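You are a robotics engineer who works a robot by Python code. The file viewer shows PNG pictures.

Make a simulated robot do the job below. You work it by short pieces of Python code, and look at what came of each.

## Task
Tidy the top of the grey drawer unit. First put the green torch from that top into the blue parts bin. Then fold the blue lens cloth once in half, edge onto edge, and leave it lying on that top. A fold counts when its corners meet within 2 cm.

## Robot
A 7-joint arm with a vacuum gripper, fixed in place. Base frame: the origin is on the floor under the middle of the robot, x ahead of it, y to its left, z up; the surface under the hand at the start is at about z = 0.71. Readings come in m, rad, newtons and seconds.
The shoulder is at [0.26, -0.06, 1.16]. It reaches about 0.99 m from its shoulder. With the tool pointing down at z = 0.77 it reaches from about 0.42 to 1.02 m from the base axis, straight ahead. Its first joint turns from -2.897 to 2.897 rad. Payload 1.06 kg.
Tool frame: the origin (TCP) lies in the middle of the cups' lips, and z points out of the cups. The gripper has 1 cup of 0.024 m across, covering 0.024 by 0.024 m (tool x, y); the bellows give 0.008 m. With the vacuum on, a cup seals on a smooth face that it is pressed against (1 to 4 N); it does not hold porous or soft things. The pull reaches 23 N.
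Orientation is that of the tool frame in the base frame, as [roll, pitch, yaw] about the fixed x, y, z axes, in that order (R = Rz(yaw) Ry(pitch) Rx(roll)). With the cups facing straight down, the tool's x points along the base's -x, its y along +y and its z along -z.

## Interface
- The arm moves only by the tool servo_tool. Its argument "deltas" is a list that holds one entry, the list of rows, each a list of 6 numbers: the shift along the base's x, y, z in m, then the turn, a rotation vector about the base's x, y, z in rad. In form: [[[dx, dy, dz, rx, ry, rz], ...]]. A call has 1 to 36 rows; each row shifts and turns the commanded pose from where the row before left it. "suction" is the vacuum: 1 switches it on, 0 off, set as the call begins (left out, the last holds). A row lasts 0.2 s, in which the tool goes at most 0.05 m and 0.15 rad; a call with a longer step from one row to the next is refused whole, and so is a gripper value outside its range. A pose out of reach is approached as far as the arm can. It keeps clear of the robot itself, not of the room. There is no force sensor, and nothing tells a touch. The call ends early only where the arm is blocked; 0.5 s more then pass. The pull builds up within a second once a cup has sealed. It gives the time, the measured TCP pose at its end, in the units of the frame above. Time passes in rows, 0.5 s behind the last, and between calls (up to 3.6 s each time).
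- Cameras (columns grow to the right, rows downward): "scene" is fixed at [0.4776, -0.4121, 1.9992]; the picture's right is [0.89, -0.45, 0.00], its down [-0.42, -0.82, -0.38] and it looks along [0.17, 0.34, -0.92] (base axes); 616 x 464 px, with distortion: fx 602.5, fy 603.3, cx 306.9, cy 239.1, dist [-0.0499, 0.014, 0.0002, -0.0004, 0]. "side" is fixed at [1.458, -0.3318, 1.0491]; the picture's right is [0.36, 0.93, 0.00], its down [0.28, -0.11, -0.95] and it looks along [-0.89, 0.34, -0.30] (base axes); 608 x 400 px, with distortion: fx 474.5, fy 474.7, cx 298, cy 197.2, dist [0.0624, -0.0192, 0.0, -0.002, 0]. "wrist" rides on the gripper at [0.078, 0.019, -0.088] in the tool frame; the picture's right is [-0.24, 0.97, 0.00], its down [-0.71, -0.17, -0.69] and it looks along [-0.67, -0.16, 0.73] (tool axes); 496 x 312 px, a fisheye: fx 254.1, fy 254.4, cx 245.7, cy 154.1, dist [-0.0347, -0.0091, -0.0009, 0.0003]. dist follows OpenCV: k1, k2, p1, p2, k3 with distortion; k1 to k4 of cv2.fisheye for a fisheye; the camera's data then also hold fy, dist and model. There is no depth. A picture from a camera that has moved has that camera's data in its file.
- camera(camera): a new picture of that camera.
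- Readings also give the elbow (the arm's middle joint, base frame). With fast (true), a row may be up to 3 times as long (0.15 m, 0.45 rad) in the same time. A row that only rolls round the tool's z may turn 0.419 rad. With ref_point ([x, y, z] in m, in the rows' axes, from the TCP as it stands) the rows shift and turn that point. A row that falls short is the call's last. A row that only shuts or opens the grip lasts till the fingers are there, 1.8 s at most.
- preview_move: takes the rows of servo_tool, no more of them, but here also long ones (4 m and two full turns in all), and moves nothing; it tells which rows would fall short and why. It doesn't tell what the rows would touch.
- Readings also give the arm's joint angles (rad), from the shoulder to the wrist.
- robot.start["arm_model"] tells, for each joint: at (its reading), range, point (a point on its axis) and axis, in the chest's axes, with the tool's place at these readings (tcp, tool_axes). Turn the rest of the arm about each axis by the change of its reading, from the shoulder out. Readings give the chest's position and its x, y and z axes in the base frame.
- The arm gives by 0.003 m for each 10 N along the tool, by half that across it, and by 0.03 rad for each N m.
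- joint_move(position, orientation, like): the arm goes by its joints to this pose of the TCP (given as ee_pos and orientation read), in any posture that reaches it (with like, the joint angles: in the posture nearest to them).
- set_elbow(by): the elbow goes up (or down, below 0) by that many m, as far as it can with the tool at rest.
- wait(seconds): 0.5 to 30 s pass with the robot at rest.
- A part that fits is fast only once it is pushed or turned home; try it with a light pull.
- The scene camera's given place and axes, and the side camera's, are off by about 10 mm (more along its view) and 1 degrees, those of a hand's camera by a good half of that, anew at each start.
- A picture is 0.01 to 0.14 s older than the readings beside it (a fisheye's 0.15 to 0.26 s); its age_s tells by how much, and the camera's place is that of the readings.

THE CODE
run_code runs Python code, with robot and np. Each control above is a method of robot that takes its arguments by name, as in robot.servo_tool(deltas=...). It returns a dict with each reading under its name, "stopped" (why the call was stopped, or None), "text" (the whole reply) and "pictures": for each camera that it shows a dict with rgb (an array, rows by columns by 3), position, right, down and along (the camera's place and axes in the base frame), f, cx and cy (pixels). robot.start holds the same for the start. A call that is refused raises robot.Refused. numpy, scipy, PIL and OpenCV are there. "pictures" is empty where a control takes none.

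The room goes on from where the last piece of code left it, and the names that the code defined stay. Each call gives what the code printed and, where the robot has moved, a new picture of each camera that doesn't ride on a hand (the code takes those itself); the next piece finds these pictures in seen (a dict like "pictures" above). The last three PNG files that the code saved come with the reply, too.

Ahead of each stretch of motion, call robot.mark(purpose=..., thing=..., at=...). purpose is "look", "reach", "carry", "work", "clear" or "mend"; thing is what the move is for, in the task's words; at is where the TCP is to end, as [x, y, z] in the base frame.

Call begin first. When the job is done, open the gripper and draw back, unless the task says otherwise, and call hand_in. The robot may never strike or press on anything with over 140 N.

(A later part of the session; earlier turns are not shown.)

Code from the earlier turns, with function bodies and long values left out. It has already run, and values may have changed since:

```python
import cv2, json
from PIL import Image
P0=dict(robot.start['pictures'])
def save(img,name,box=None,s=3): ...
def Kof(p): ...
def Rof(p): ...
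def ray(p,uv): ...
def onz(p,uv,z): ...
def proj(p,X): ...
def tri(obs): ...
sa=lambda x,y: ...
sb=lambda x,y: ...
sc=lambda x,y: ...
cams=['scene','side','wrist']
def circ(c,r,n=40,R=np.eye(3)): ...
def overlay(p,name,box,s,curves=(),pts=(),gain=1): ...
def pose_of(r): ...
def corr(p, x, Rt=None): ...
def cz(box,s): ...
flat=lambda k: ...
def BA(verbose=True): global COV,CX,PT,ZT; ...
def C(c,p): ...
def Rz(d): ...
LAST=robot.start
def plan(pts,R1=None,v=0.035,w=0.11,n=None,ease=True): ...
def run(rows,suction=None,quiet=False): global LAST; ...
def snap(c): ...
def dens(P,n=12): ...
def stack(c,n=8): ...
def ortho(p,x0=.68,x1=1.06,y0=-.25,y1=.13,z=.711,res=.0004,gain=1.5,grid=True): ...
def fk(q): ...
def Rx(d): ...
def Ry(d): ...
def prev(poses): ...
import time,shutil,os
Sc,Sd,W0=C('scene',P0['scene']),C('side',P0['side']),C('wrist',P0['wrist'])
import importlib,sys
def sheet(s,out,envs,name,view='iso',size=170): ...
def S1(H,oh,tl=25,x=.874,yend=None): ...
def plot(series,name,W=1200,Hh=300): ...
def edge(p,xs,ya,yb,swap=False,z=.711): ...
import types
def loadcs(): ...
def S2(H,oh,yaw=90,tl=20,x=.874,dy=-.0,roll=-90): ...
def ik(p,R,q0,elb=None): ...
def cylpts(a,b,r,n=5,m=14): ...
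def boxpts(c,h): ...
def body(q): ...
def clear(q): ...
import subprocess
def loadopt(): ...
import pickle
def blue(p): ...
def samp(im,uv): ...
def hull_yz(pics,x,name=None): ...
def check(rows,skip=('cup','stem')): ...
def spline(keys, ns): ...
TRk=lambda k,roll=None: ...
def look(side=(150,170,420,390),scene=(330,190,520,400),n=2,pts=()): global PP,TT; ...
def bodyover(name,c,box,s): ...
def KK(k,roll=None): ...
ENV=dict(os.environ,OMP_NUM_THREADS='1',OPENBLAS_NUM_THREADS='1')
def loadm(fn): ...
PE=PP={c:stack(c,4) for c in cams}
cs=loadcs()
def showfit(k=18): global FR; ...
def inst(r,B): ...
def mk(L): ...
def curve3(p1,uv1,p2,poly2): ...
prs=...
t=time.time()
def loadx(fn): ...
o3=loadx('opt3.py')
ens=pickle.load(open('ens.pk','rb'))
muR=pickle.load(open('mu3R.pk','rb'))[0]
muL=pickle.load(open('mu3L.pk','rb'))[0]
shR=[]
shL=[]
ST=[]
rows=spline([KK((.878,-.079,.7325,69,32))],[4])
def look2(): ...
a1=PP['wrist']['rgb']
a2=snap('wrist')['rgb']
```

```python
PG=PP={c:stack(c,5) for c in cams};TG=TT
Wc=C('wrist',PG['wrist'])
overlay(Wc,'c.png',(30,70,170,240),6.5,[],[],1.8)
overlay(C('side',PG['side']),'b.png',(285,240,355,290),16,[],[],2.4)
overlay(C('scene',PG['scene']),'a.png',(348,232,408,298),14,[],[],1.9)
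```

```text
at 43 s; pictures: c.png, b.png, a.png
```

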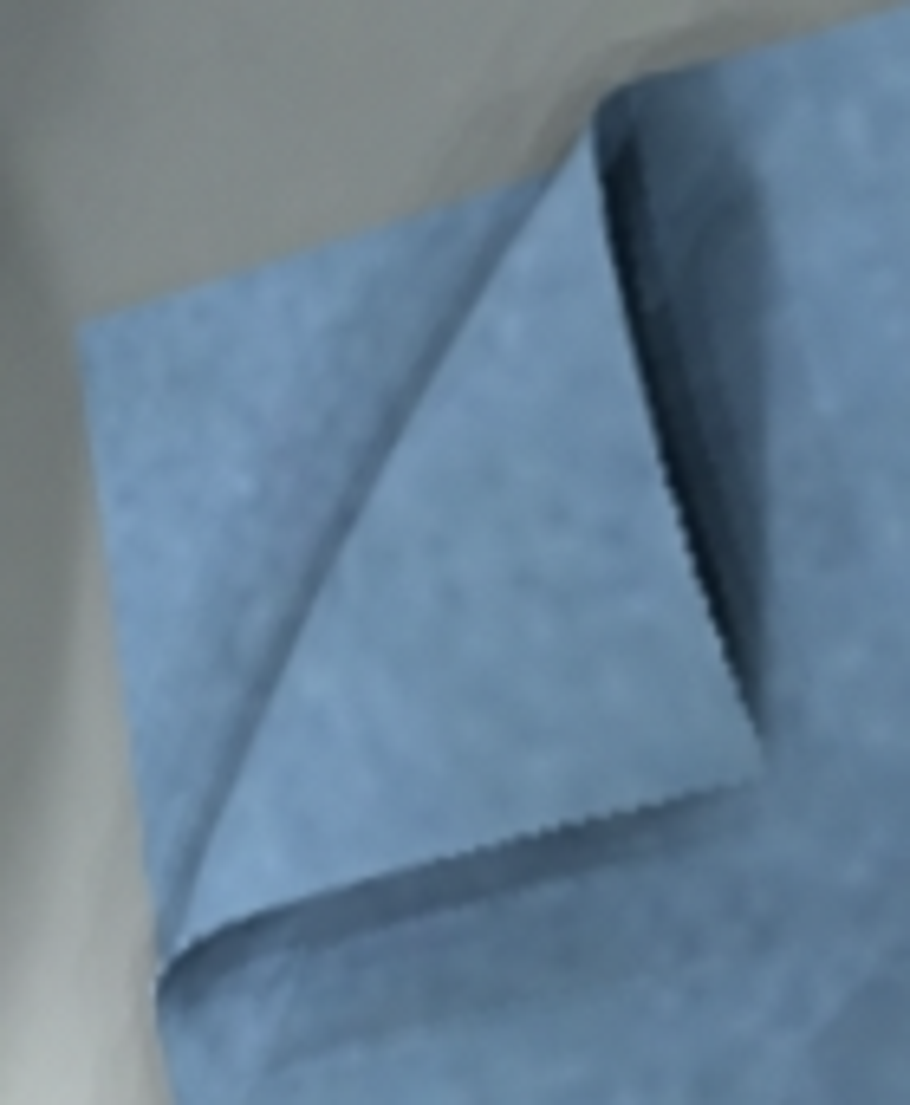

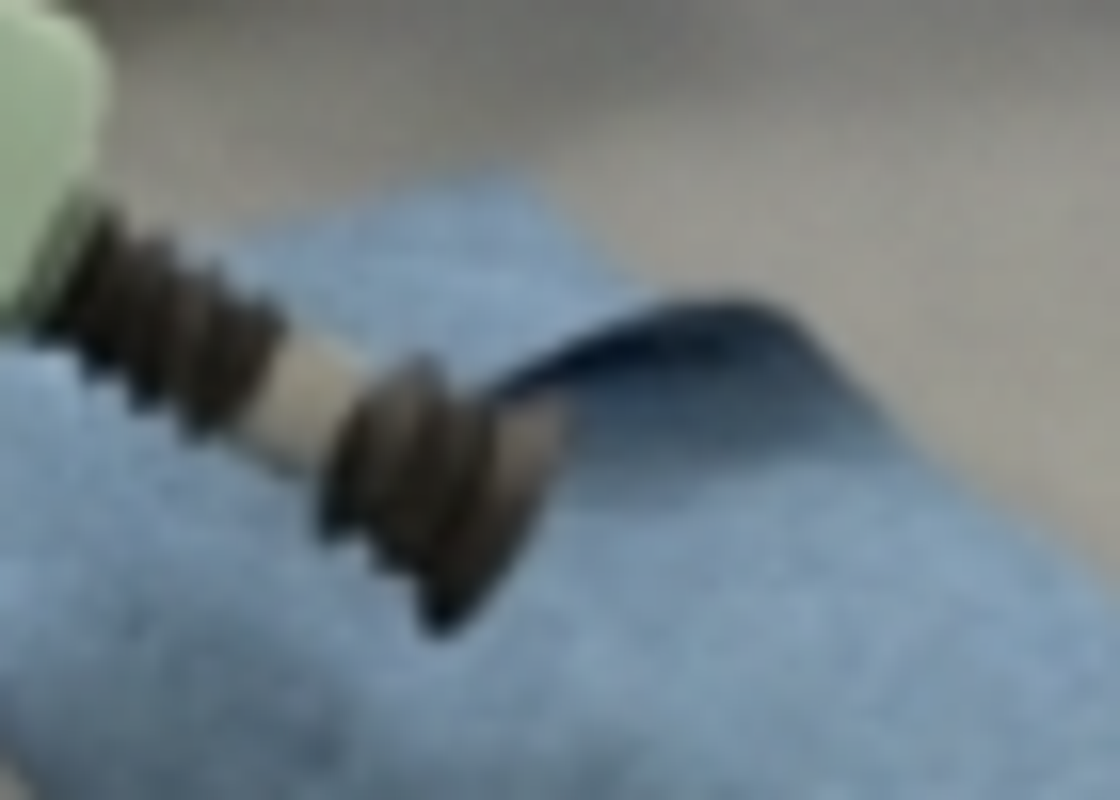

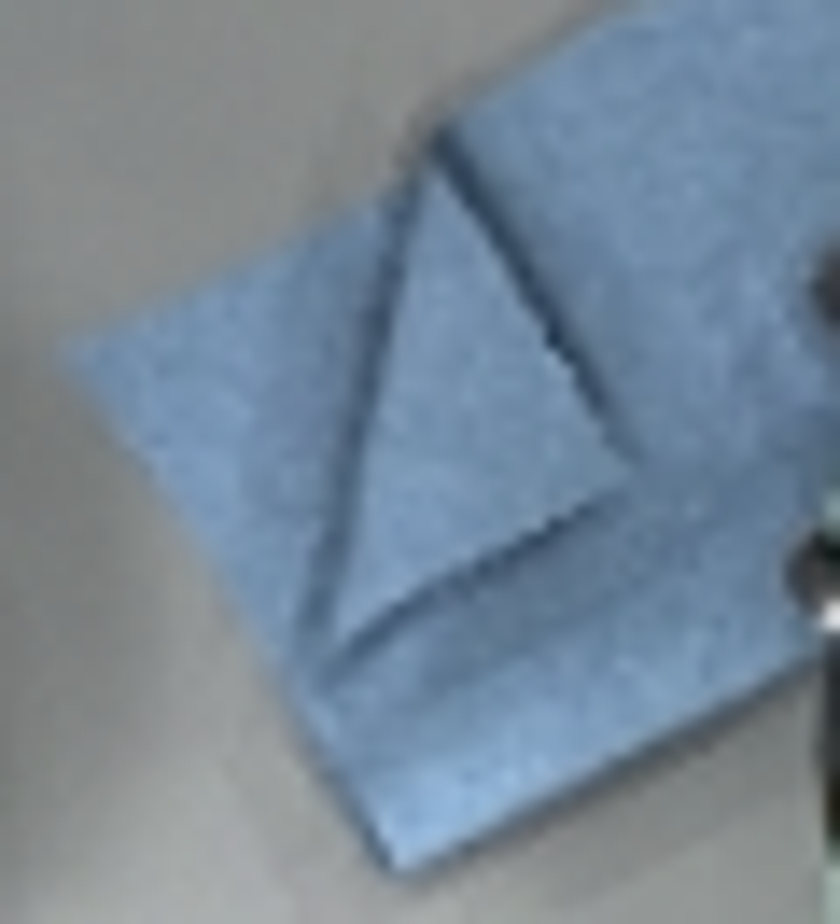

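```python
wz=cz((30,70),6.5);sz=cz((285,240),16);scz=cz((348,232),14)
print('D',tri([(Wc,wz(768,775)),(Sc,scz(648,480))]),onz(Wc,wz(768,775),.7145),onz(Sc,scz(648,480),.7145))
print('free edge',curve3(Wc,[wz(*q) for q in [(720,60),(630,82),(595,125),(615,260),(660,450),(700,580)]],Sd,[sz(*q) for q in [(900,445),(830,365),(790,315),(730,298),(660,305),(570,345),(490,388),(400,430)]]))
print('side edge',curve3(Wc,[wz(*q) for q in [(158,990),(200,935),(350,882),(550,830)]],Sc,[scz(*q) for q in [(305,700),(340,655),(400,600),(520,535),(648,480)]]))
print('A',onz(Wc,wz(76,323),.7115),onz(Sc,scz(55,352),.7115))
Image.fromarray(ortho(Wc,x0=.73,x1=1.02,y0=-.16,y1=.02,z=.714,res=.00025)).save('a.png')
Image.fromarray(ortho(C('scene',PG['scene']),x0=.73,x1=1.02,y0=-.16,y1=.02,z=.714,res=.00025)).save('b.png')
```

```text
D (array([ 0.8331, -0.0876,  0.7179]), [0.0014803385809500063, 0.0014803385809499675]) [ 0.8321 -0.0856  0.7145] [ 0.8343 -0.0882  0.7145]
free edge [[ 0.8359 -0.0173  0.7119  0.0007]
 [ 0.8257 -0.0141  0.7078  0.    ]
 [ 0.8256 -0.0279  0.7236  0.    ]
 [ 0.8273 -0.043   0.7262  0.    ]
 [ 0.8287 -0.0588  0.722   0.    ]
 [ 0.8301 -0.0697  0.7196  0.    ]]
side edge [[ 0.7747 -0.095   0.7261  0.    ]
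 [ 0.7843 -0.0925  0.7321  0.0006]
 [ 0.7897 -0.0874  0.711   0.0003]
 [ 0.8085 -0.085   0.704   0.    ]]
A [ 0.7591 -0.0253  0.7115] [ 0.7593 -0.0261  0.7115]
at 43 s; pictures: a.png, b.png
```

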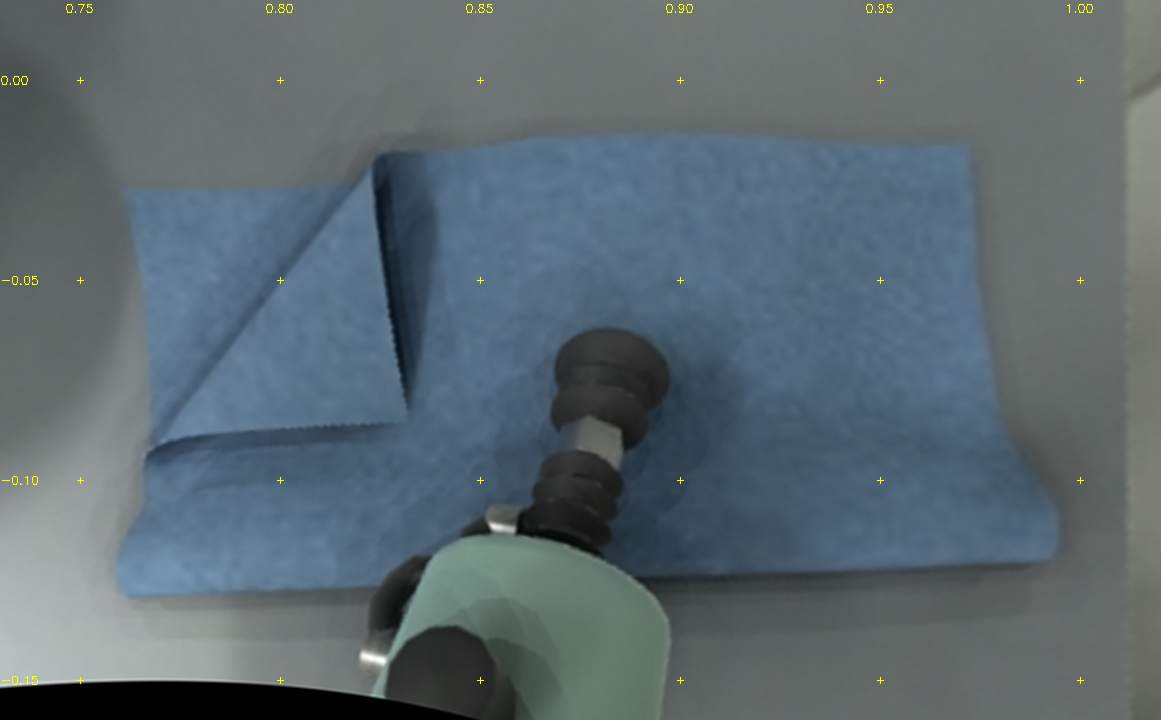

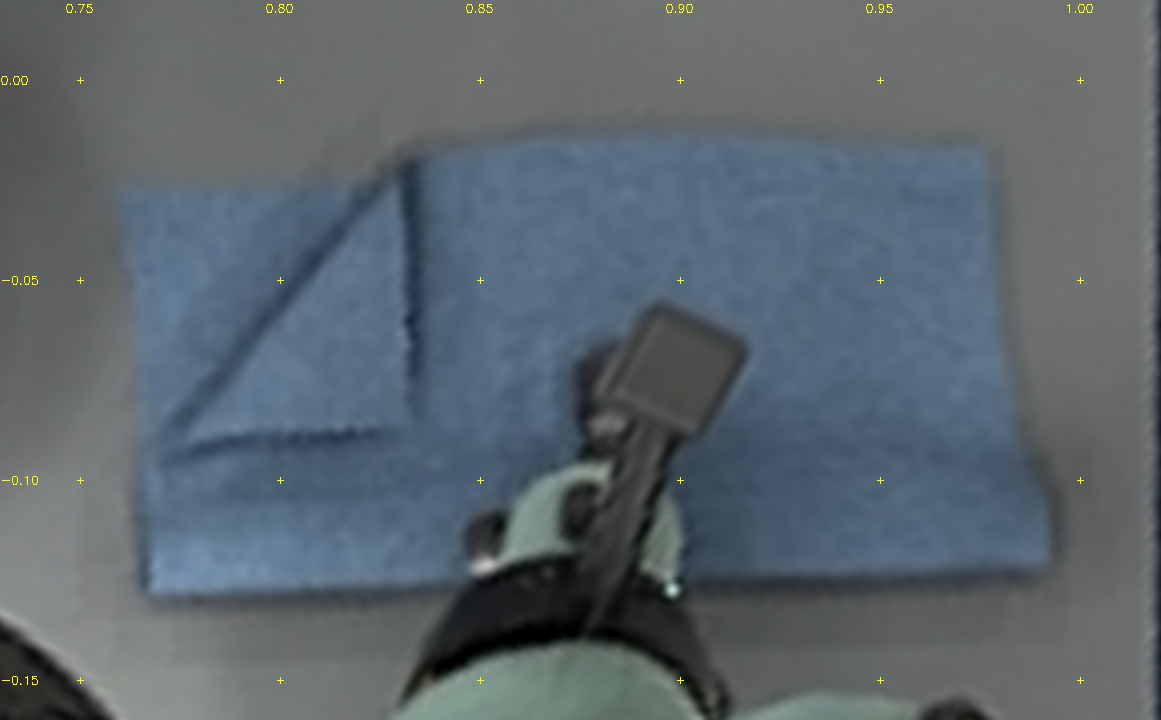

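```python
ear=r'''
import numpy as np,pickle,sys,time
import clothsim as cs
from asm import inst
def fold(U,Z,u0,r):
    # fold over the line u=u0 with radius r; returns new u,z
    d=np.maximum(U-u0,0);a=np.minimum(d/r,np.pi);rest=np.maximum(d-np.pi*r,0)
    return np.where(d>0,u0+r*np.sin(a)-rest,U),Z+r*(1-np.cos(a))-np.minimum(np.maximum(rest-.012,0)*.3,2*r-.0025)
def build(m):
    s=cs.Cloth(1,**m);P=s.P;x=.765+P[:,0];y=-.026-(s.L-P[:,1]);z=np.full(s.N,.711)
    u,z=fold(-y,z,.1205,.0055);y=-u;top=(s.L-P[:,1])>.1205-.026+.017
    nrm=np.array([-.79,.613]);U=x*nrm[0]+y*nrm[1];u0=np.array([.80,-.055])@nrm-.005
    u,z2=fold(U,z,u0,.0055);k=top&(U>u0);x=np.where(k,x+(u-U)*nrm[0],x);y=np.where(k,y+(u-U)*nrm[1],y);z=np.where(k,z2,z)
    s.X[:,:,0]=(np.c_[x,y,z]-s.O).T;d0=s.damp;s.damp=40;s.settle(.3,.00125);s.damp=d0;s.settle(1.,.00125)
    return dict(m=m,X=s.X[:,:,0].copy(),th=s.th[:,0].copy(),tp=s.tp[:,0].copy(),D=s.W()[0,0],zmax=s.W()[0,:,2].max())
if __name__=='__main__':
    from multiprocessing import Pool
    AR=sorted(pickle.load(open('asm.pk','rb')),key=lambda r:np.nan_to_num(r['e3']+.15*r['e'][2]+.1*r['e'][0],nan=9))[:110]
    with Pool(2) as P: R=P.map(build,[r['m'] for r in AR],1)
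    pickle.dump(R,open('ear.pk','wb'))
'''
open('ear.py','w').write(ear)
pr=subprocess.Popen([sys.executable,'ear.py'],stdout=open('opt.log','w'),stderr=subprocess.STDOUT,env=ENV,start_new_session=True);pr.wait(timeout=590);print(open('opt.log').read())
ER=pickle.load(open('ear.pk','rb'));ER=sorted(ER,key=lambda r:np.linalg.norm(r['D']-[.833,-.087,.715])+abs(r['zmax']-.727));ims=[]
print(sum(r['D'][1]<-.05 for r in ER),len(ER))
for r in ER[:16]:
    print(r['D'],r['zmax'],{a:round(float(b),3) for a,b in r['m'].items() if a not in('sub','x0','y0','seed')})
    s=inst(r,1);ims.append(cs.draw(s,s.W()[0],None,None,300,'top')[20:200])
Image.fromarray(np.vstack([np.hstack(ims[i:i+4]) for i in range(0,16,4)])).save('a.png')
```

```text
20 110
[ 0.8372 -0.0875  0.7149] 0.72821873 {'alt': 1.0, 'n': 13.0, 'damp': 3.564, 'c': 0.018, 'lin': 0.584, 'comp': 0.1, 'shear': 1.0, 'ky': 61.784, 'k2': 0.348, 'muc': 1.04, 'mut': 0.464, 'mus': 0.786}
[ 0.8373 -0.0903  0.7155] 0.7285133 {'jit': 0.1, 'n': 13.0, 'damp': 4.635, 'c': 0.018, 'lin': 0.048, 'comp': 0.208, 'shear': 0.158, 'ky': 29.29, 'k2': 0.386, 'muc': 1.326, 'mut': 0.698, 'mus': 0.845}
[ 0.8356 -0.0919  0.7147] 0.7290609 {'alt': 1.0, 'n': 13.0, 'damp': 3.564, 'c': 0.018, 'lin': 0.984, 'comp': 0.736, 'shear': 1.0, 'ky': 29.38, 'k2': 0.419, 'muc': 1.692, 'mut': 0.648, 'mus': 0.305}
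[ 0.8388 -0.0875  0.7152] 0.72994304 {'jit': 0.1, 'n': 13.0, 'damp': 7.036, 'c': 0.02, 'lin': 0.123, 'comp': 0.265, 'shear': 0.179, 'ky': 37.368, 'k2': 0.21, 'muc': 0.955, 'mut': 0.841, 'mus': 0.735}
[ 0.8374 -0.0948  0.7148] 0.7249888 {'alt': 1.0, 'n': 13.0, 'damp': 3.564, 'c': 0.015, 'lin': 0.553, 'comp': 0.179, 'shear': 0.666, 'ky': 61.651, 'k2': 0.594, 'muc': 1.444, 'mut': 0.768, 'mus': 0.491}
[ 0.8381 -0.0827  0.7149] 0.73219115 {'jit': 0.1, 'n': 13.0, 'damp': 4.635, 'c': 0.017, 'lin': 0.303, 'comp': 0.103, 'shear': 1.0, 'ky': 35.543, 'k2': 0.179, 'muc': 1.795, 'mut': 0.786, 'mus': 0.328}
[ 0.8281 -0.0741  0.715 ] 0.7265186 {'alt': 1.0, 'n': 15.0, 'damp': 3.815, 'c': 0.02, 'lin': 0.86, 'comp': 0.177, 'shear': 0.542, 'ky': 53.801, 'k2': 0.165, 'muc': 1.072, 'mut': 0.494, 'mus': 0.592}
[ 0.8375 -0.1003  0.715 ] 0.73379844 {'jit': 0.1, 'n': 13.0, 'damp': 7.594, 'c': 0.016, 'lin': 0.381, 'comp': 0.919, 'shear': 0.71, 'ky': 34.189, 'k2': 0.459, 'muc': 1.545, 'mut': 0.743, 'mus': 0.306}
[ 0.8443 -0.0699  0.7148] 0.7256878 {'jit': 0.2, 'n': 15.0, 'damp': 6.115, 'c': 0.02, 'lin': 0.009, 'comp': 0.33, 'shear': 0.158, 'ky': 29.917, 'k2': 0.428, 'muc': 1.386, 'mut': 0.778, 'mus': 0.527}
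[ 0.8349 -0.0789  0.723 ] 0.7378536 {'jit': 0.3, 'n': 11.0, 'damp': 7.322, 'c': 0.019, 'lin': 0.163, 'comp': 0.095, 'shear': 0.209, 'ky': 239.205, 'k2': 0.237, 'muc': 1.195, 'mut': 0.701, 'mus': 0.415}
[ 0.8377 -0.0984  0.7149] 0.71651566 {'alt': 1.0, 'n': 13.0, 'damp': 8.652, 'c': 0.018, 'lin': 0.367, 'comp': 0.954, 'shear': 0.454, 'ky': 34.919, 'k2': 0.161, 'muc': 1.421, 'mut': 0.84, 'mus': 0.466}
[ 0.8376 -0.0766  0.7256] 0.74024224 {'jit': 0.3, 'n': 11.0, 'damp': 7.322, 'c': 0.019, 'lin': 0.045, 'comp': 0.163, 'shear': 0.388, 'ky': 354.92, 'k2': 0.542, 'muc': 1.473, 'mut': 0.502, 'mus': 0.503}
[ 0.8418 -0.0623  0.7192] 0.730166 {'jit': 0.2, 'n': 15.0, 'damp': 6.115, 'c': 0.018, 'lin': 0.429, 'comp': 0.91, 'shear': 0.67, 'ky': 30.396, 'k2': 0.115, 'muc': 1.624, 'mut': 0.488, 'mus': 0.536}
[ 0.8416 -0.0635  0.7189] 0.7345812 {'jit': 0.2, 'n': 15.0, 'damp': 5.263, 'c': 0.015, 'lin': 0.49, 'comp': 0.796, 'shear': 0.611, 'ky': 28.102, 'k2': 0.417, 'muc': 1.63, 'mut': 0.442, 'mus': 0.565}
[ 0.8306 -0.0704  0.7251] 0.7410911 {'jit': 0.2, 'n': 12.0, 'damp': 8.363, 'c': 0.019, 'lin': 0.328, 'comp': 0.725, 'shear': 0.677, 'ky': 28.924, 'k2': 0.178, 'muc': 1.147, 'mut': 0.502, 'mus': 0.846}
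[ 0.8302 -0.0569  0.7149] 0.7327412 {'jit': 0.3, 'n': 15.0, 'damp': 3.73, 'c': 0.017, 'lin': 0.591, 'comp': 0.305, 'shear': 0.58, 'ky': 41.23, 'k2': 0.177, 'muc': 1.116, 'mut': 0.643, 'mus': 0.446}
at 43 s; pictures: a.png
```

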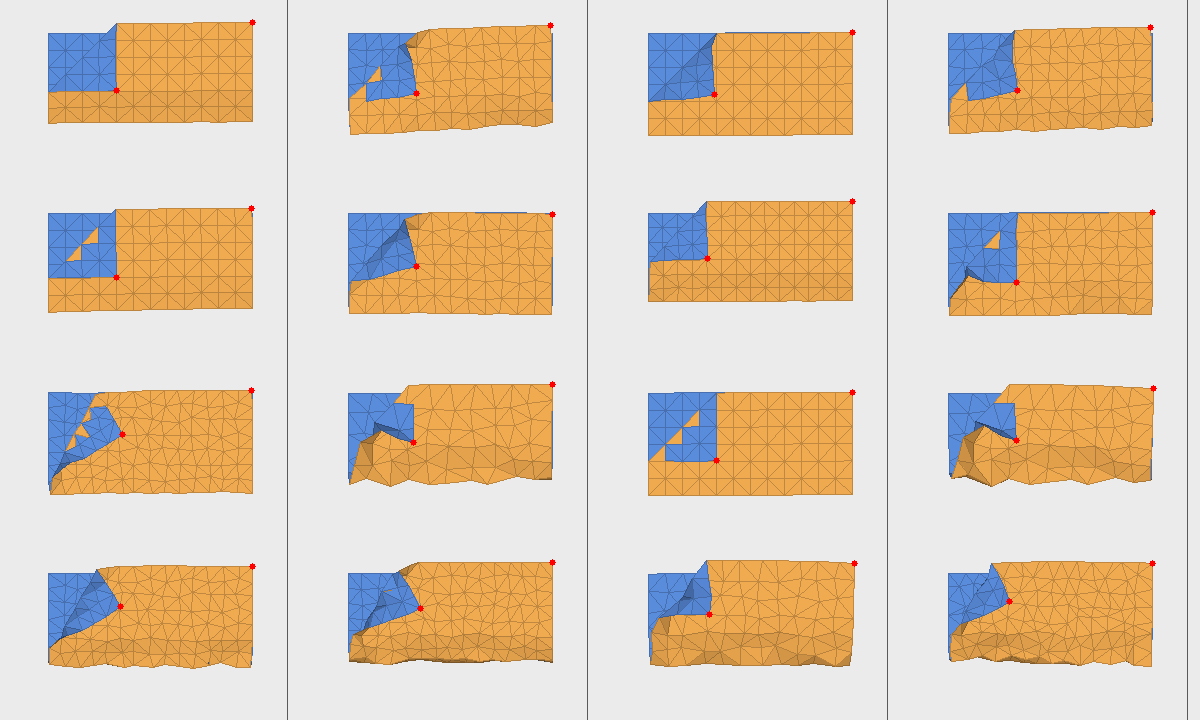

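```python
pickle.dump([ER[i] for i in (0,1,2,3,4,5,6,7,8)],open('ens2.pk','wb'))
opt4=r'''
import numpy as np,pickle,sys,time
import clothsim as cs
from asm import inst
NM=['yc','tilt','yaw','ang','r1','r2','ang2','zb']
MU=np.array([-.055,50,95,25,.008,.02,38,.7172]);SD=np.array([.008,18,18,18,.006,.01,15,.0006]);LO=np.array([-.075,33,65,-10,0,0,0,.7165]);HI=np.array([-.035,88,130,60,.025,.045,70,.719])
def keys(v,dx=0):
    yc,t,yaw,a,r1,r2,a2,zb=v;z=zb+.012*np.cos(np.radians(t));d=np.array([-np.cos(np.radians(a)),np.sin(np.radians(a))]);d2=np.array([-np.cos(np.radians(a2)),np.sin(np.radians(a2))])
    c=np.array([.841+dx,yc]);p0=c-d*.014;p1=c+d*.004;p2=c+d*.026;p3=p2+d2*.03;p4=p3+d2*.025
    return [(0,*p0,z,yaw,t,-25),(.25,*p1,z,yaw,t,-25),(.35,*p2,z+r1,yaw,t,-25),(.35,*p3,z+r2,yaw,t,-25),(.3,*p4,z+r2+.005,yaw,t,-25),(.25,*p4,.80,yaw,t,-25),(.25,*p4,.80,yaw,t,-25)]
def job(a):
    V,r=a;s=inst(r,len(V));W=s.W()[0];n=s.n;e=W[np.arange(5)*n];dx=e[1:3,0].mean()-.829
    s.play([cs.traj(keys(v,dx)) for v in V],dt=.00125);e=np.linalg.norm(cs.errs(s)[:,:,:2],axis=2)*1000
    return np.minimum(e.max(1),60)
if __name__=='__main__':
    from multiprocessing import Pool
    ens=pickle.load(open('ens2.pk','rb'))[:8];rg=np.random.default_rng(4);mu,sd=MU.copy(),SD.copy();log=[]
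    with Pool(2) as P:
        for it in range(5):
            t=time.time();V=np.clip(mu+sd*rg.normal(size=(30,len(mu))),LO,HI);V[0]=mu
            c=np.array(P.map(job,[(V,r) for r in ens],1));o=np.argsort(c.mean(0))[:7];log.append((V,c))
            mu=.2*mu+.8*V[o].mean(0);sd=.7*sd+.3*V[o].std(0)*1.1;pickle.dump((mu,sd,log),open('mu4.pk','wb'))
            print(it,round(time.time()-t),c.mean(1).round(),c[:,0].round(),c.mean(0)[o[:4]].round(),mu.round(4).tolist(),flush=True)
'''
open('opt4.py','w').write(opt4)
pr=subprocess.Popen([sys.executable,'opt4.py'],stdout=open('opt.log','w'),stderr=subprocess.STDOUT,env=ENV,start_new_session=True)
try: pr.wait(timeout=585)
except Exception: pass
print(open('opt.log').read())
```

```text
0 120 [57. 45.  5.  3. 60.  4. 53. 58.] [60.  3.  1.  1. 60.  3. 60. 60.] [24. 25. 26. 26.] [-0.0524, 56.1414, 91.2492, 21.6458, 0.0082, 0.0185, 38.4636, 0.7172]
1 154 [55. 36.  3.  3. 58.  4. 49. 56.] [60.  2.  0.  1. 60.  3. 60. 60.] [12. 20. 21. 25.] [-0.0502, 58.5779, 82.9986, 13.4969, 0.0053, 0.0123, 39.0858, 0.7169]
2 158 [53. 17.  4.  1. 58.  2. 41. 56.] [60.  6.  2.  2. 60.  2. 60. 60.] [13. 20. 20. 21.] [-0.0515, 69.7702, 86.2619, 18.5489, 0.0072, 0.0124, 33.3717, 0.717]
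3 144 [48. 15.  3.  1. 58.  2. 38. 57.] [60.  4.  1.  1. 60.  3. 60. 60.] [ 8. 14. 20. 21.] [-0.0493, 82.5514, 82.0869, 14.6538, 0.0094, 0.0115, 26.6149, 0.717]
at 43 s; pictures: none, as the robot has not moved
```

```python
pr.wait(timeout=400)
mu4,sd4,log=pickle.load(open('mu4.pk','rb'));V=np.vstack([l[0] for l in log]);c=np.hstack([l[1] for l in log]);o=np.argsort(c.mean(0))
for i in o[:12]: print(V[i],c[:,i].round())
print(mu4,sd4)
```

```text
[-0.0474 87.1033 87.8226 23.8133  0.0081  0.     47.1957  0.7166] [17.  3.  0.  1.  1.  2. 17.  4.]
[-0.0505 87.2722 99.2451 20.2905  0.0015  0.0208 34.8799  0.7165] [17.  4.  0.  3.  1.  2. 17. 21.]
[-0.0502 88.     81.5252 -1.6818  0.0103  0.0155 45.6125  0.7168] [19. 32.  4.  1.  2.  1. 17.  2.]
[-0.0513 33.     87.8399 -1.3575  0.      0.     51.3769  0.717 ] [ 6.  4.  3.  2. 60.  3. 15.  2.]
[-0.0565 88.     91.9713 29.3873  0.0074  0.     45.3576  0.7165] [16.  4.  0.  1.  1.  2. 16. 60.]
[-0.0521 86.4983 72.8665 46.2757  0.0091  0.0153 27.8594  0.7165] [17. 60.  0.  2.  1.  2. 17.  2.]
[-0.0493 88.     88.8822 42.0185  0.0117  0.0062 21.9163  0.7167] [17. 60.  1.  3.  1.  2. 17.  2.]
[-0.0494 88.     92.0658 26.2589  0.01    0.0249 23.9807  0.7165] [18. 60.  0.  1.  1.  2. 17.  4.]
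[-0.0432 88.     71.172  27.1043  0.0131  0.0187 17.9653  0.7177] [17.  4.  0.  4. 60.  1. 18.  7.]
[-0.0433 80.596  65.     22.9709  0.0063  0.017  19.586   0.7178] [18.  3.  0.  4. 60.  2. 18. 13.]
[-0.0435 88.     94.7584  2.7503  0.0096  0.0113 44.0812  0.7165] [20.  3.  0.  1. 60.  1. 21. 13.]
[-0.0457 88.     72.0044 -8.322   0.0132  0.0103  0.      0.7167] [16.  6.  5.  1. 60.  1. 17. 18.]
[-0.049  85.79   83.0261 21.849   0.009   0.0098 34.0782  0.7168] [ 0.0051 10.5123 13.2484 14.4061  0.0039  0.008  13.8273  0.0004]
at 43 s; pictures: none, as the robot has not moved
```

```python
rows=spline([KK((.866,-.066,.732,69,58)),KK((.855,-.056,.722,69,82)),KK((.851,-.054,.718,69,87))],[4,3,2]);check(rows);print(np.linalg.norm(rows[:,3:],axis=1))
robot.mark(purpose='reach',thing='blue lens cloth',at=[.851,-.054,.718])
r=run(rows)
look(side=(250,215,410,340),scene=(340,200,480,320),n=2)
print(fk(LAST['joint angles'])[0])
overlay(C('side',PP['side']),'b.png',(280,235,380,305),12,[circ(TT[0],.012,R=TT[1])],[],2.2)
```

```text
min clearance (0.013, 'body', 'unit', 0.0) max ik err 0.0 q end [ 0.42  1.39  0.64  1.66 -1.37  0.59  2.54]
[0.1134 0.1134 0.1134 0.1134 0.1396 0.1396 0.1396 0.0436 0.0436]
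n 9 t 45.6 pos [ 0.8521 -0.0546  0.718 ] err [-0.0009  0.0001  0.    ] rerr [-0.0006  0.0015 -0.0011] stopped None q [-0.202, 1.306, -0.157, 1.386, 0.45, 0.466, 1.26]
[ 0.8506 -0.056   0.7211]
at 46 s; pictures: scene, side, c.png, a.png, b.png
```

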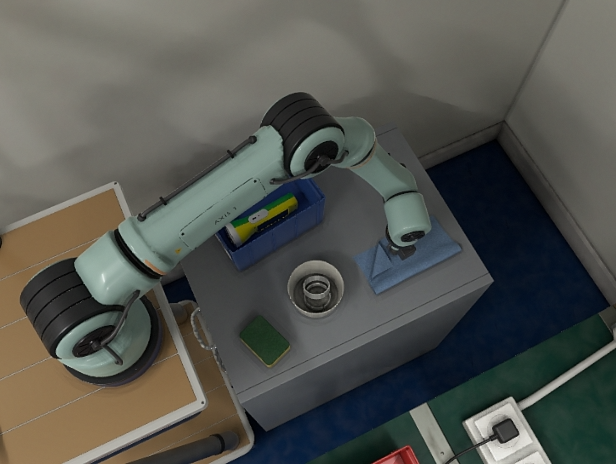

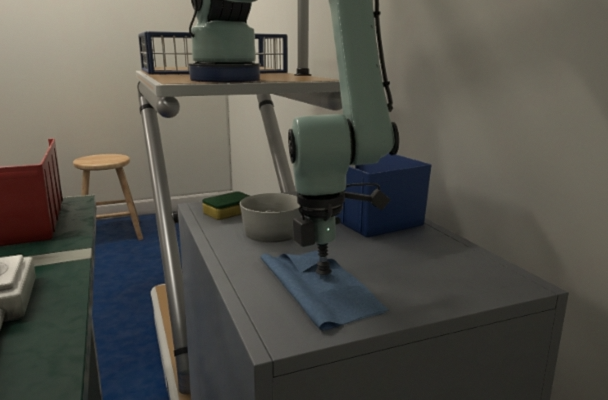

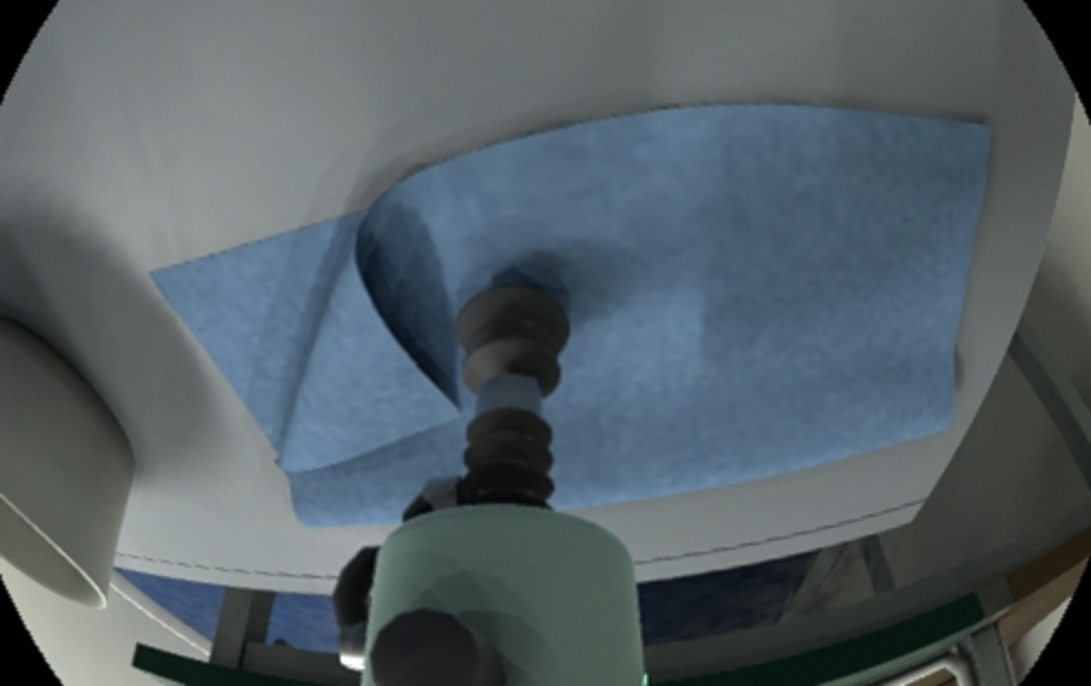

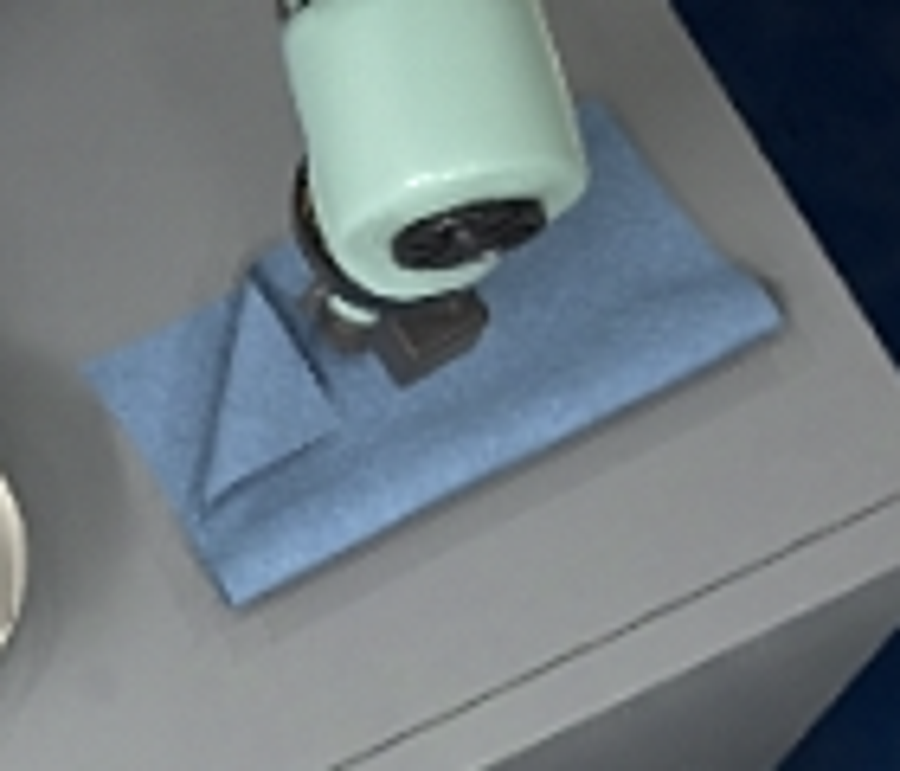

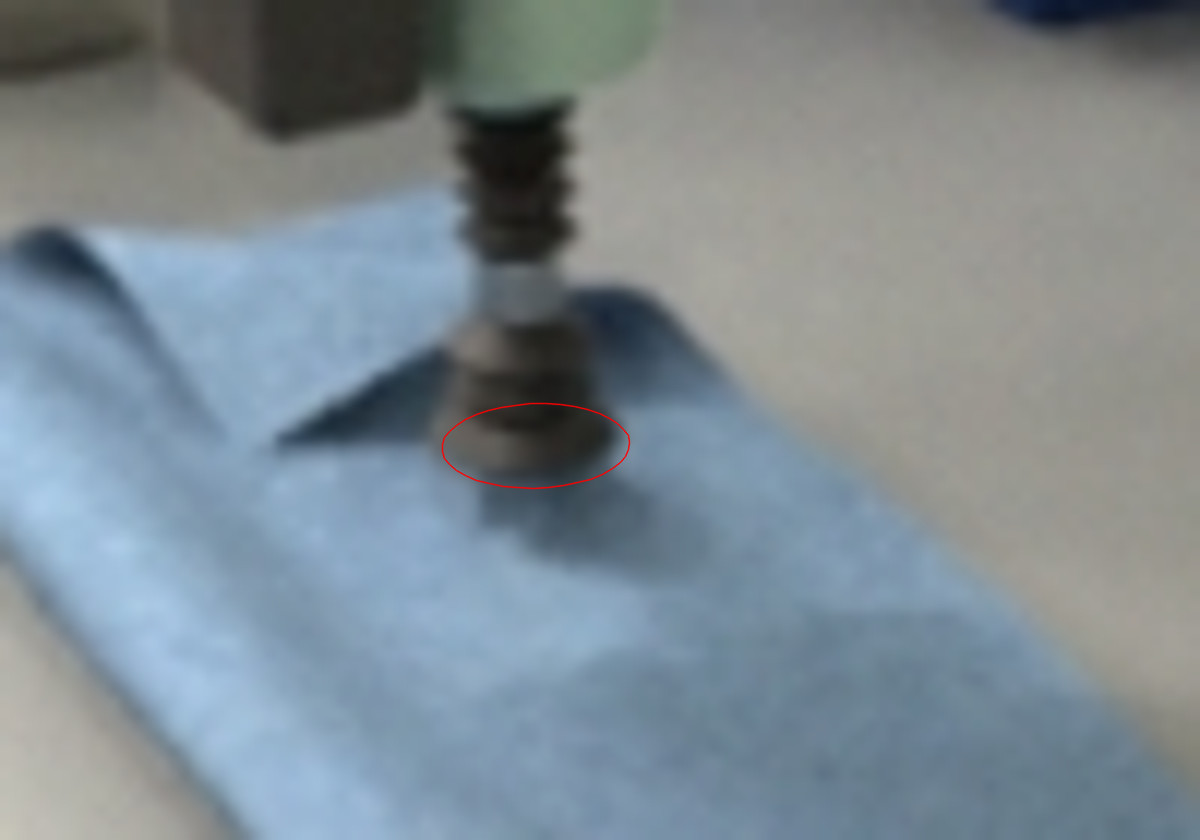

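```python
rows=spline([KK((.838,-.051,.7166,69,87)),KK((.817,-.041,.7235,69,87)),KK((.805,-.031,.726,69,87))],[2,2,1]);check(rows)
robot.mark(purpose='work',thing='blue lens cloth',at=[.805,-.031,.726])
r=run(rows)
for _ in range(8): snap('scene')
look(side=(250,215,410,340),scene=(340,200,480,320),n=1)
```

```text
min clearance (0.04, 'body', 'unit', 0.0) max ik err 0.0 q end [-0.26  1.25 -0.16  1.54  0.55  0.38  1.2 ]
n 5 t 47.1 pos [ 0.805  -0.0326  0.7272] err [-0.002  -0.0009  0.0012] rerr [ 0.0026 -0.0003 -0.0002] stopped None q [-0.244, 1.234, -0.131, 1.566, 0.503, 0.354, 1.229]
at 47 s; pictures: scene, side, c.png, b.png, a.png
```

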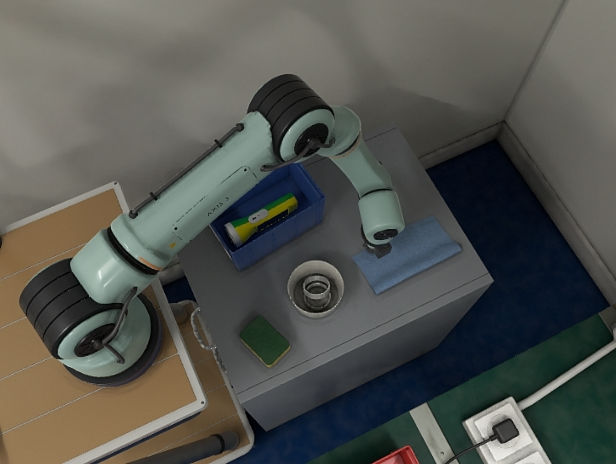

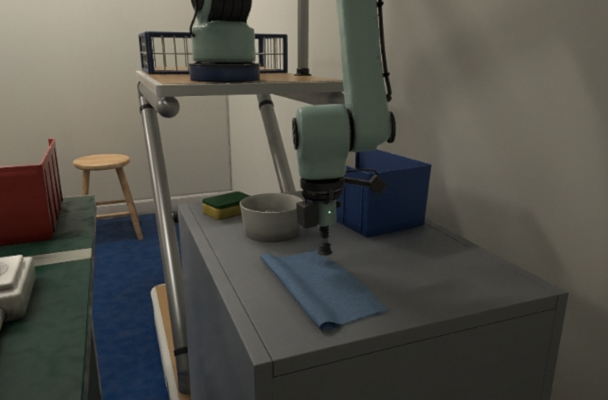

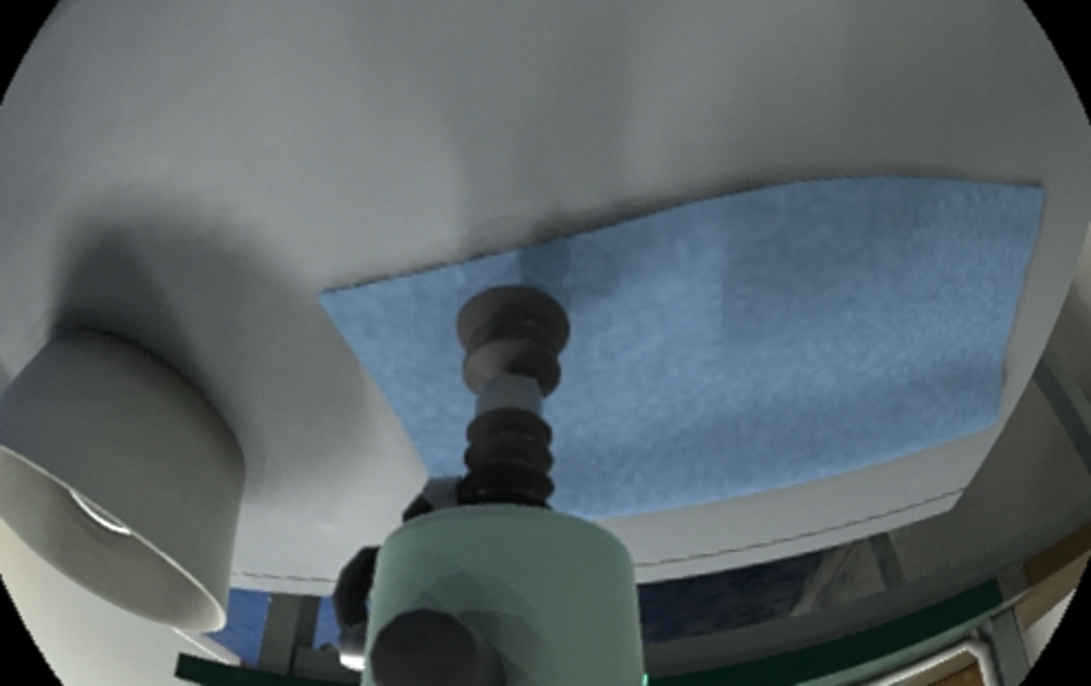

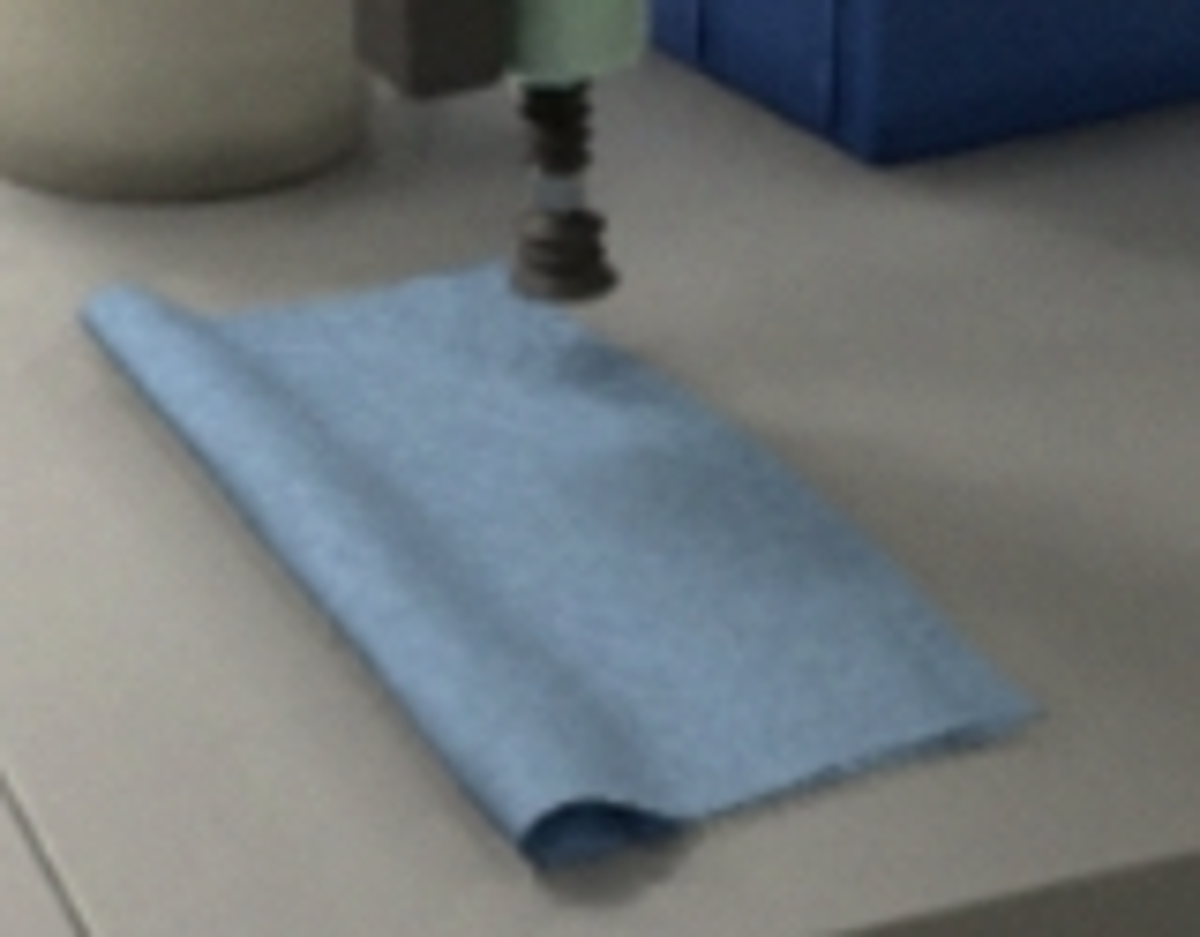

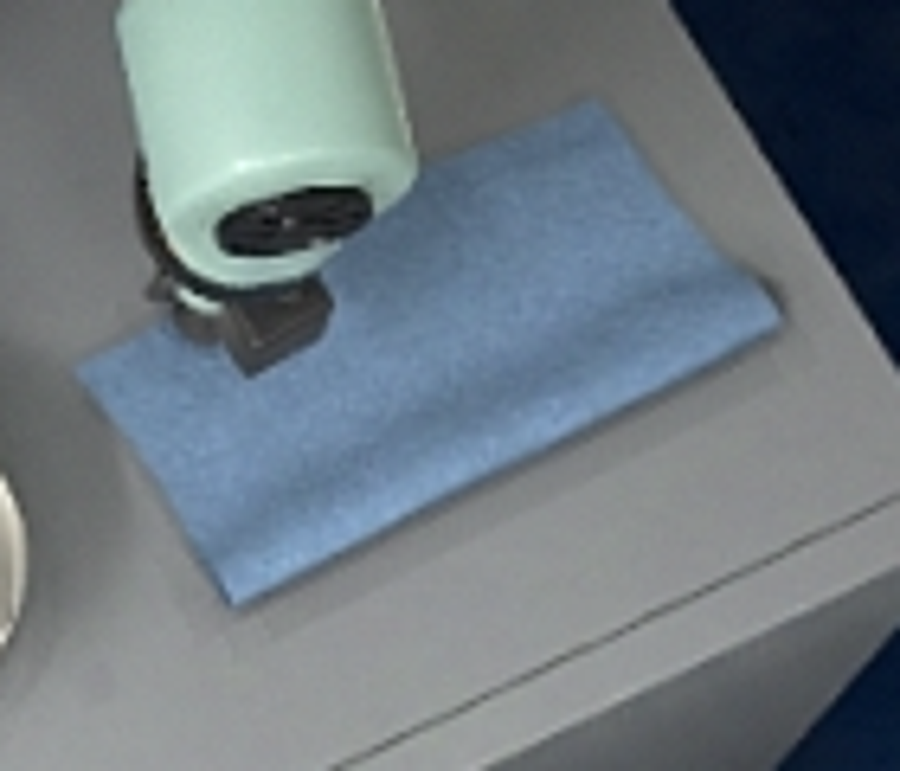

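```python
end=[.775,.03,.96]
rows=plan([[.805,-.025,.80],end],v=.04);check(rows)
robot.mark(purpose='clear',thing='blue lens cloth',at=end)
r=run(rows,suction=0)
PZ={c:stack(c,5) for c in cams}
im=ortho(C('scene',PZ['scene']),x0=.72,x1=1.03,y0=-.16,y1=.02,z=.713,res=.00025)
# bottom corners as measured before they were covered
for q in ([.7605,-.0272],[.979,-.023]):
    c=(int((q[0]-.72)/.00025),int((.02-q[1])/.00025));cv2.circle(im,c,80,(255,0,0),1);cv2.drawMarker(im,c,(255,0,0),cv2.MARKER_CROSS,12,1)
Image.fromarray(im).save('a.png')
overlay(C('side',PZ['side']),'b.png',(245,235,405,345),7.5,[],[],2.2)
box=(180,130,500,390)
Image.fromarray(np.hstack([np.array(Image.fromarray(np.clip(p['rgb']*1.3,0,255).astype(np.uint8)).crop(box).resize((704,572),Image.BICUBIC)) for p in (P0['scene'],PZ['scene'])])).save('c.png')
```

```text
min clearance (0.059, 'cam', 'bin', 0.0) max ik err 0.0 q end [-0.39  0.71 -0.13  1.87  0.25  0.55  1.58]
n 9 t 49.3 pos [0.776  0.03   0.9613] err [0.001  0.     0.0013] rerr [ 0.0025  0.0007 -0.0011] stopped None q [-0.515, 0.738, -0.316, 1.84, 0.454, 0.606, 1.405]
at 49 s; pictures: scene, side, a.png, b.png, c.png
```

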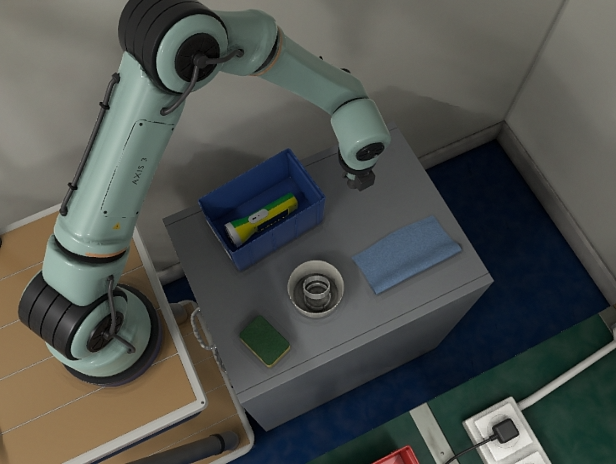

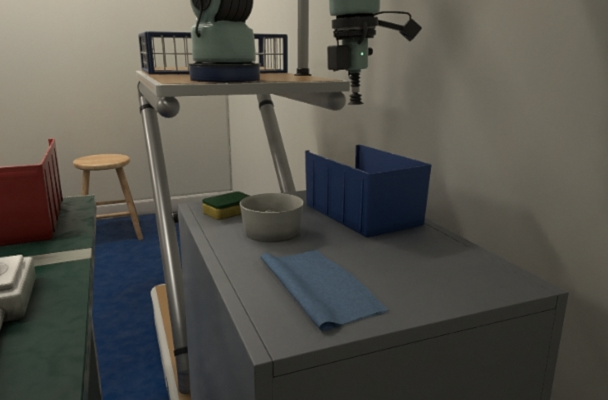

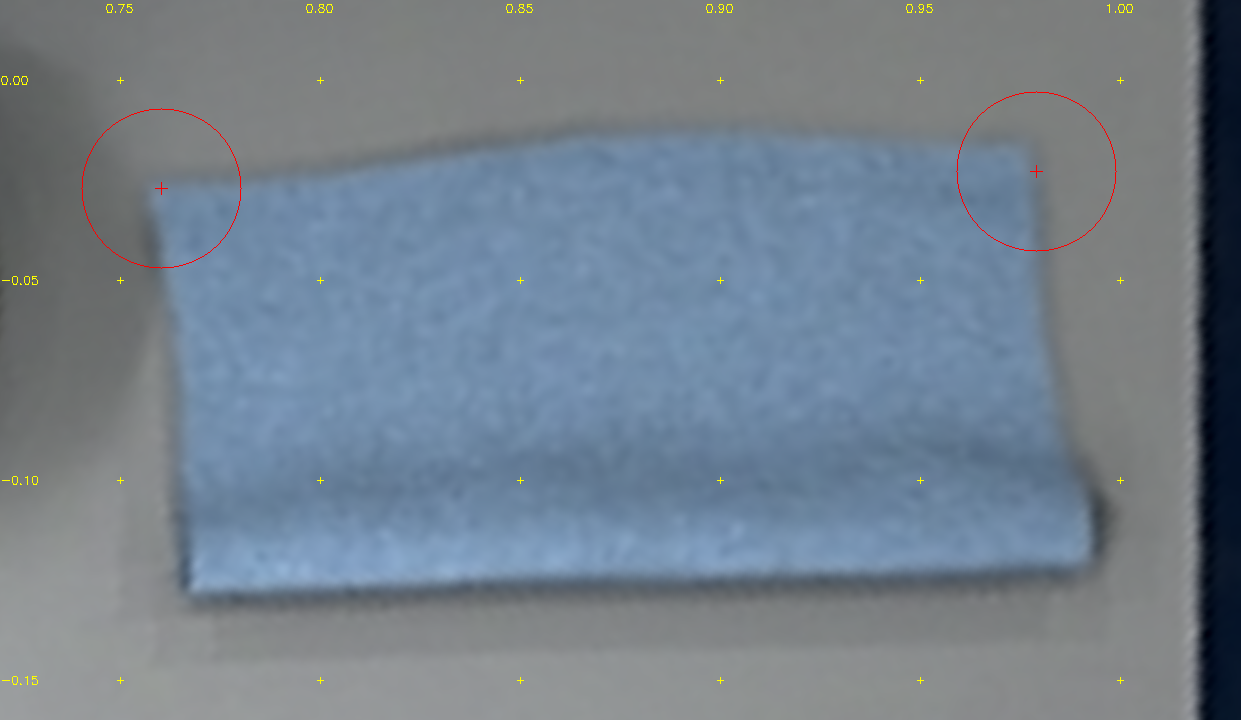

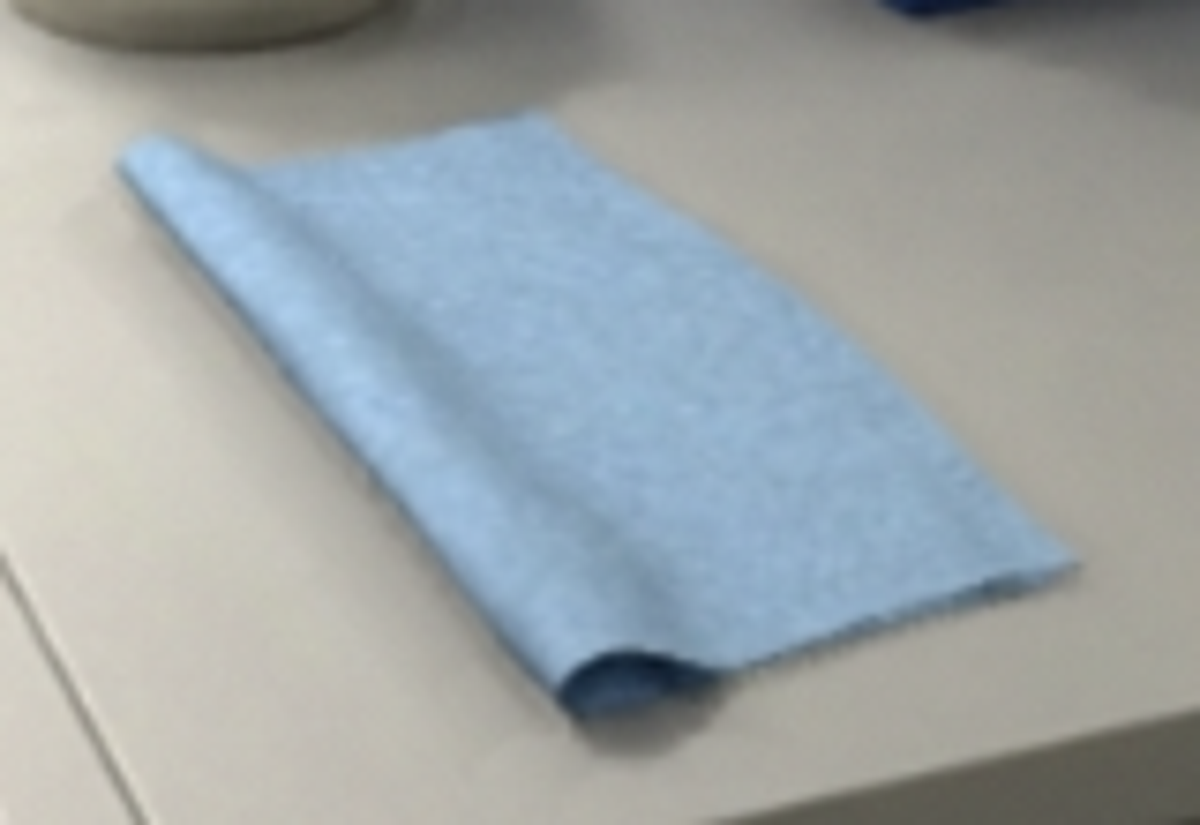

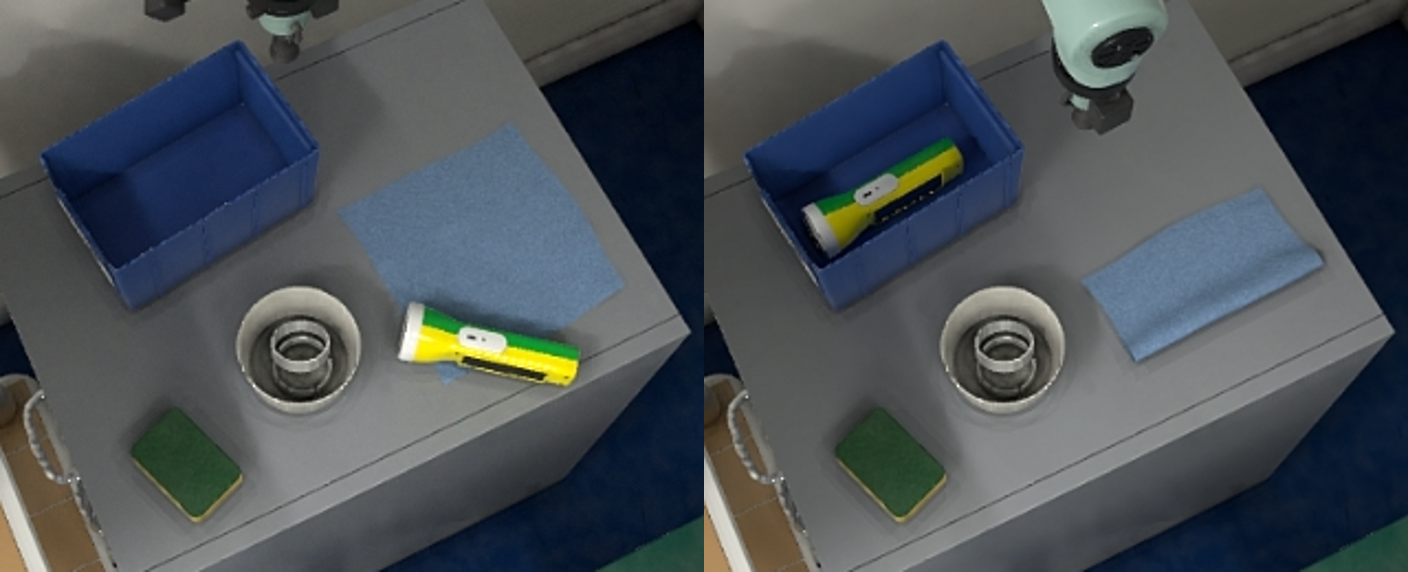

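Request:
hand_in()

```text
Handed in.
```

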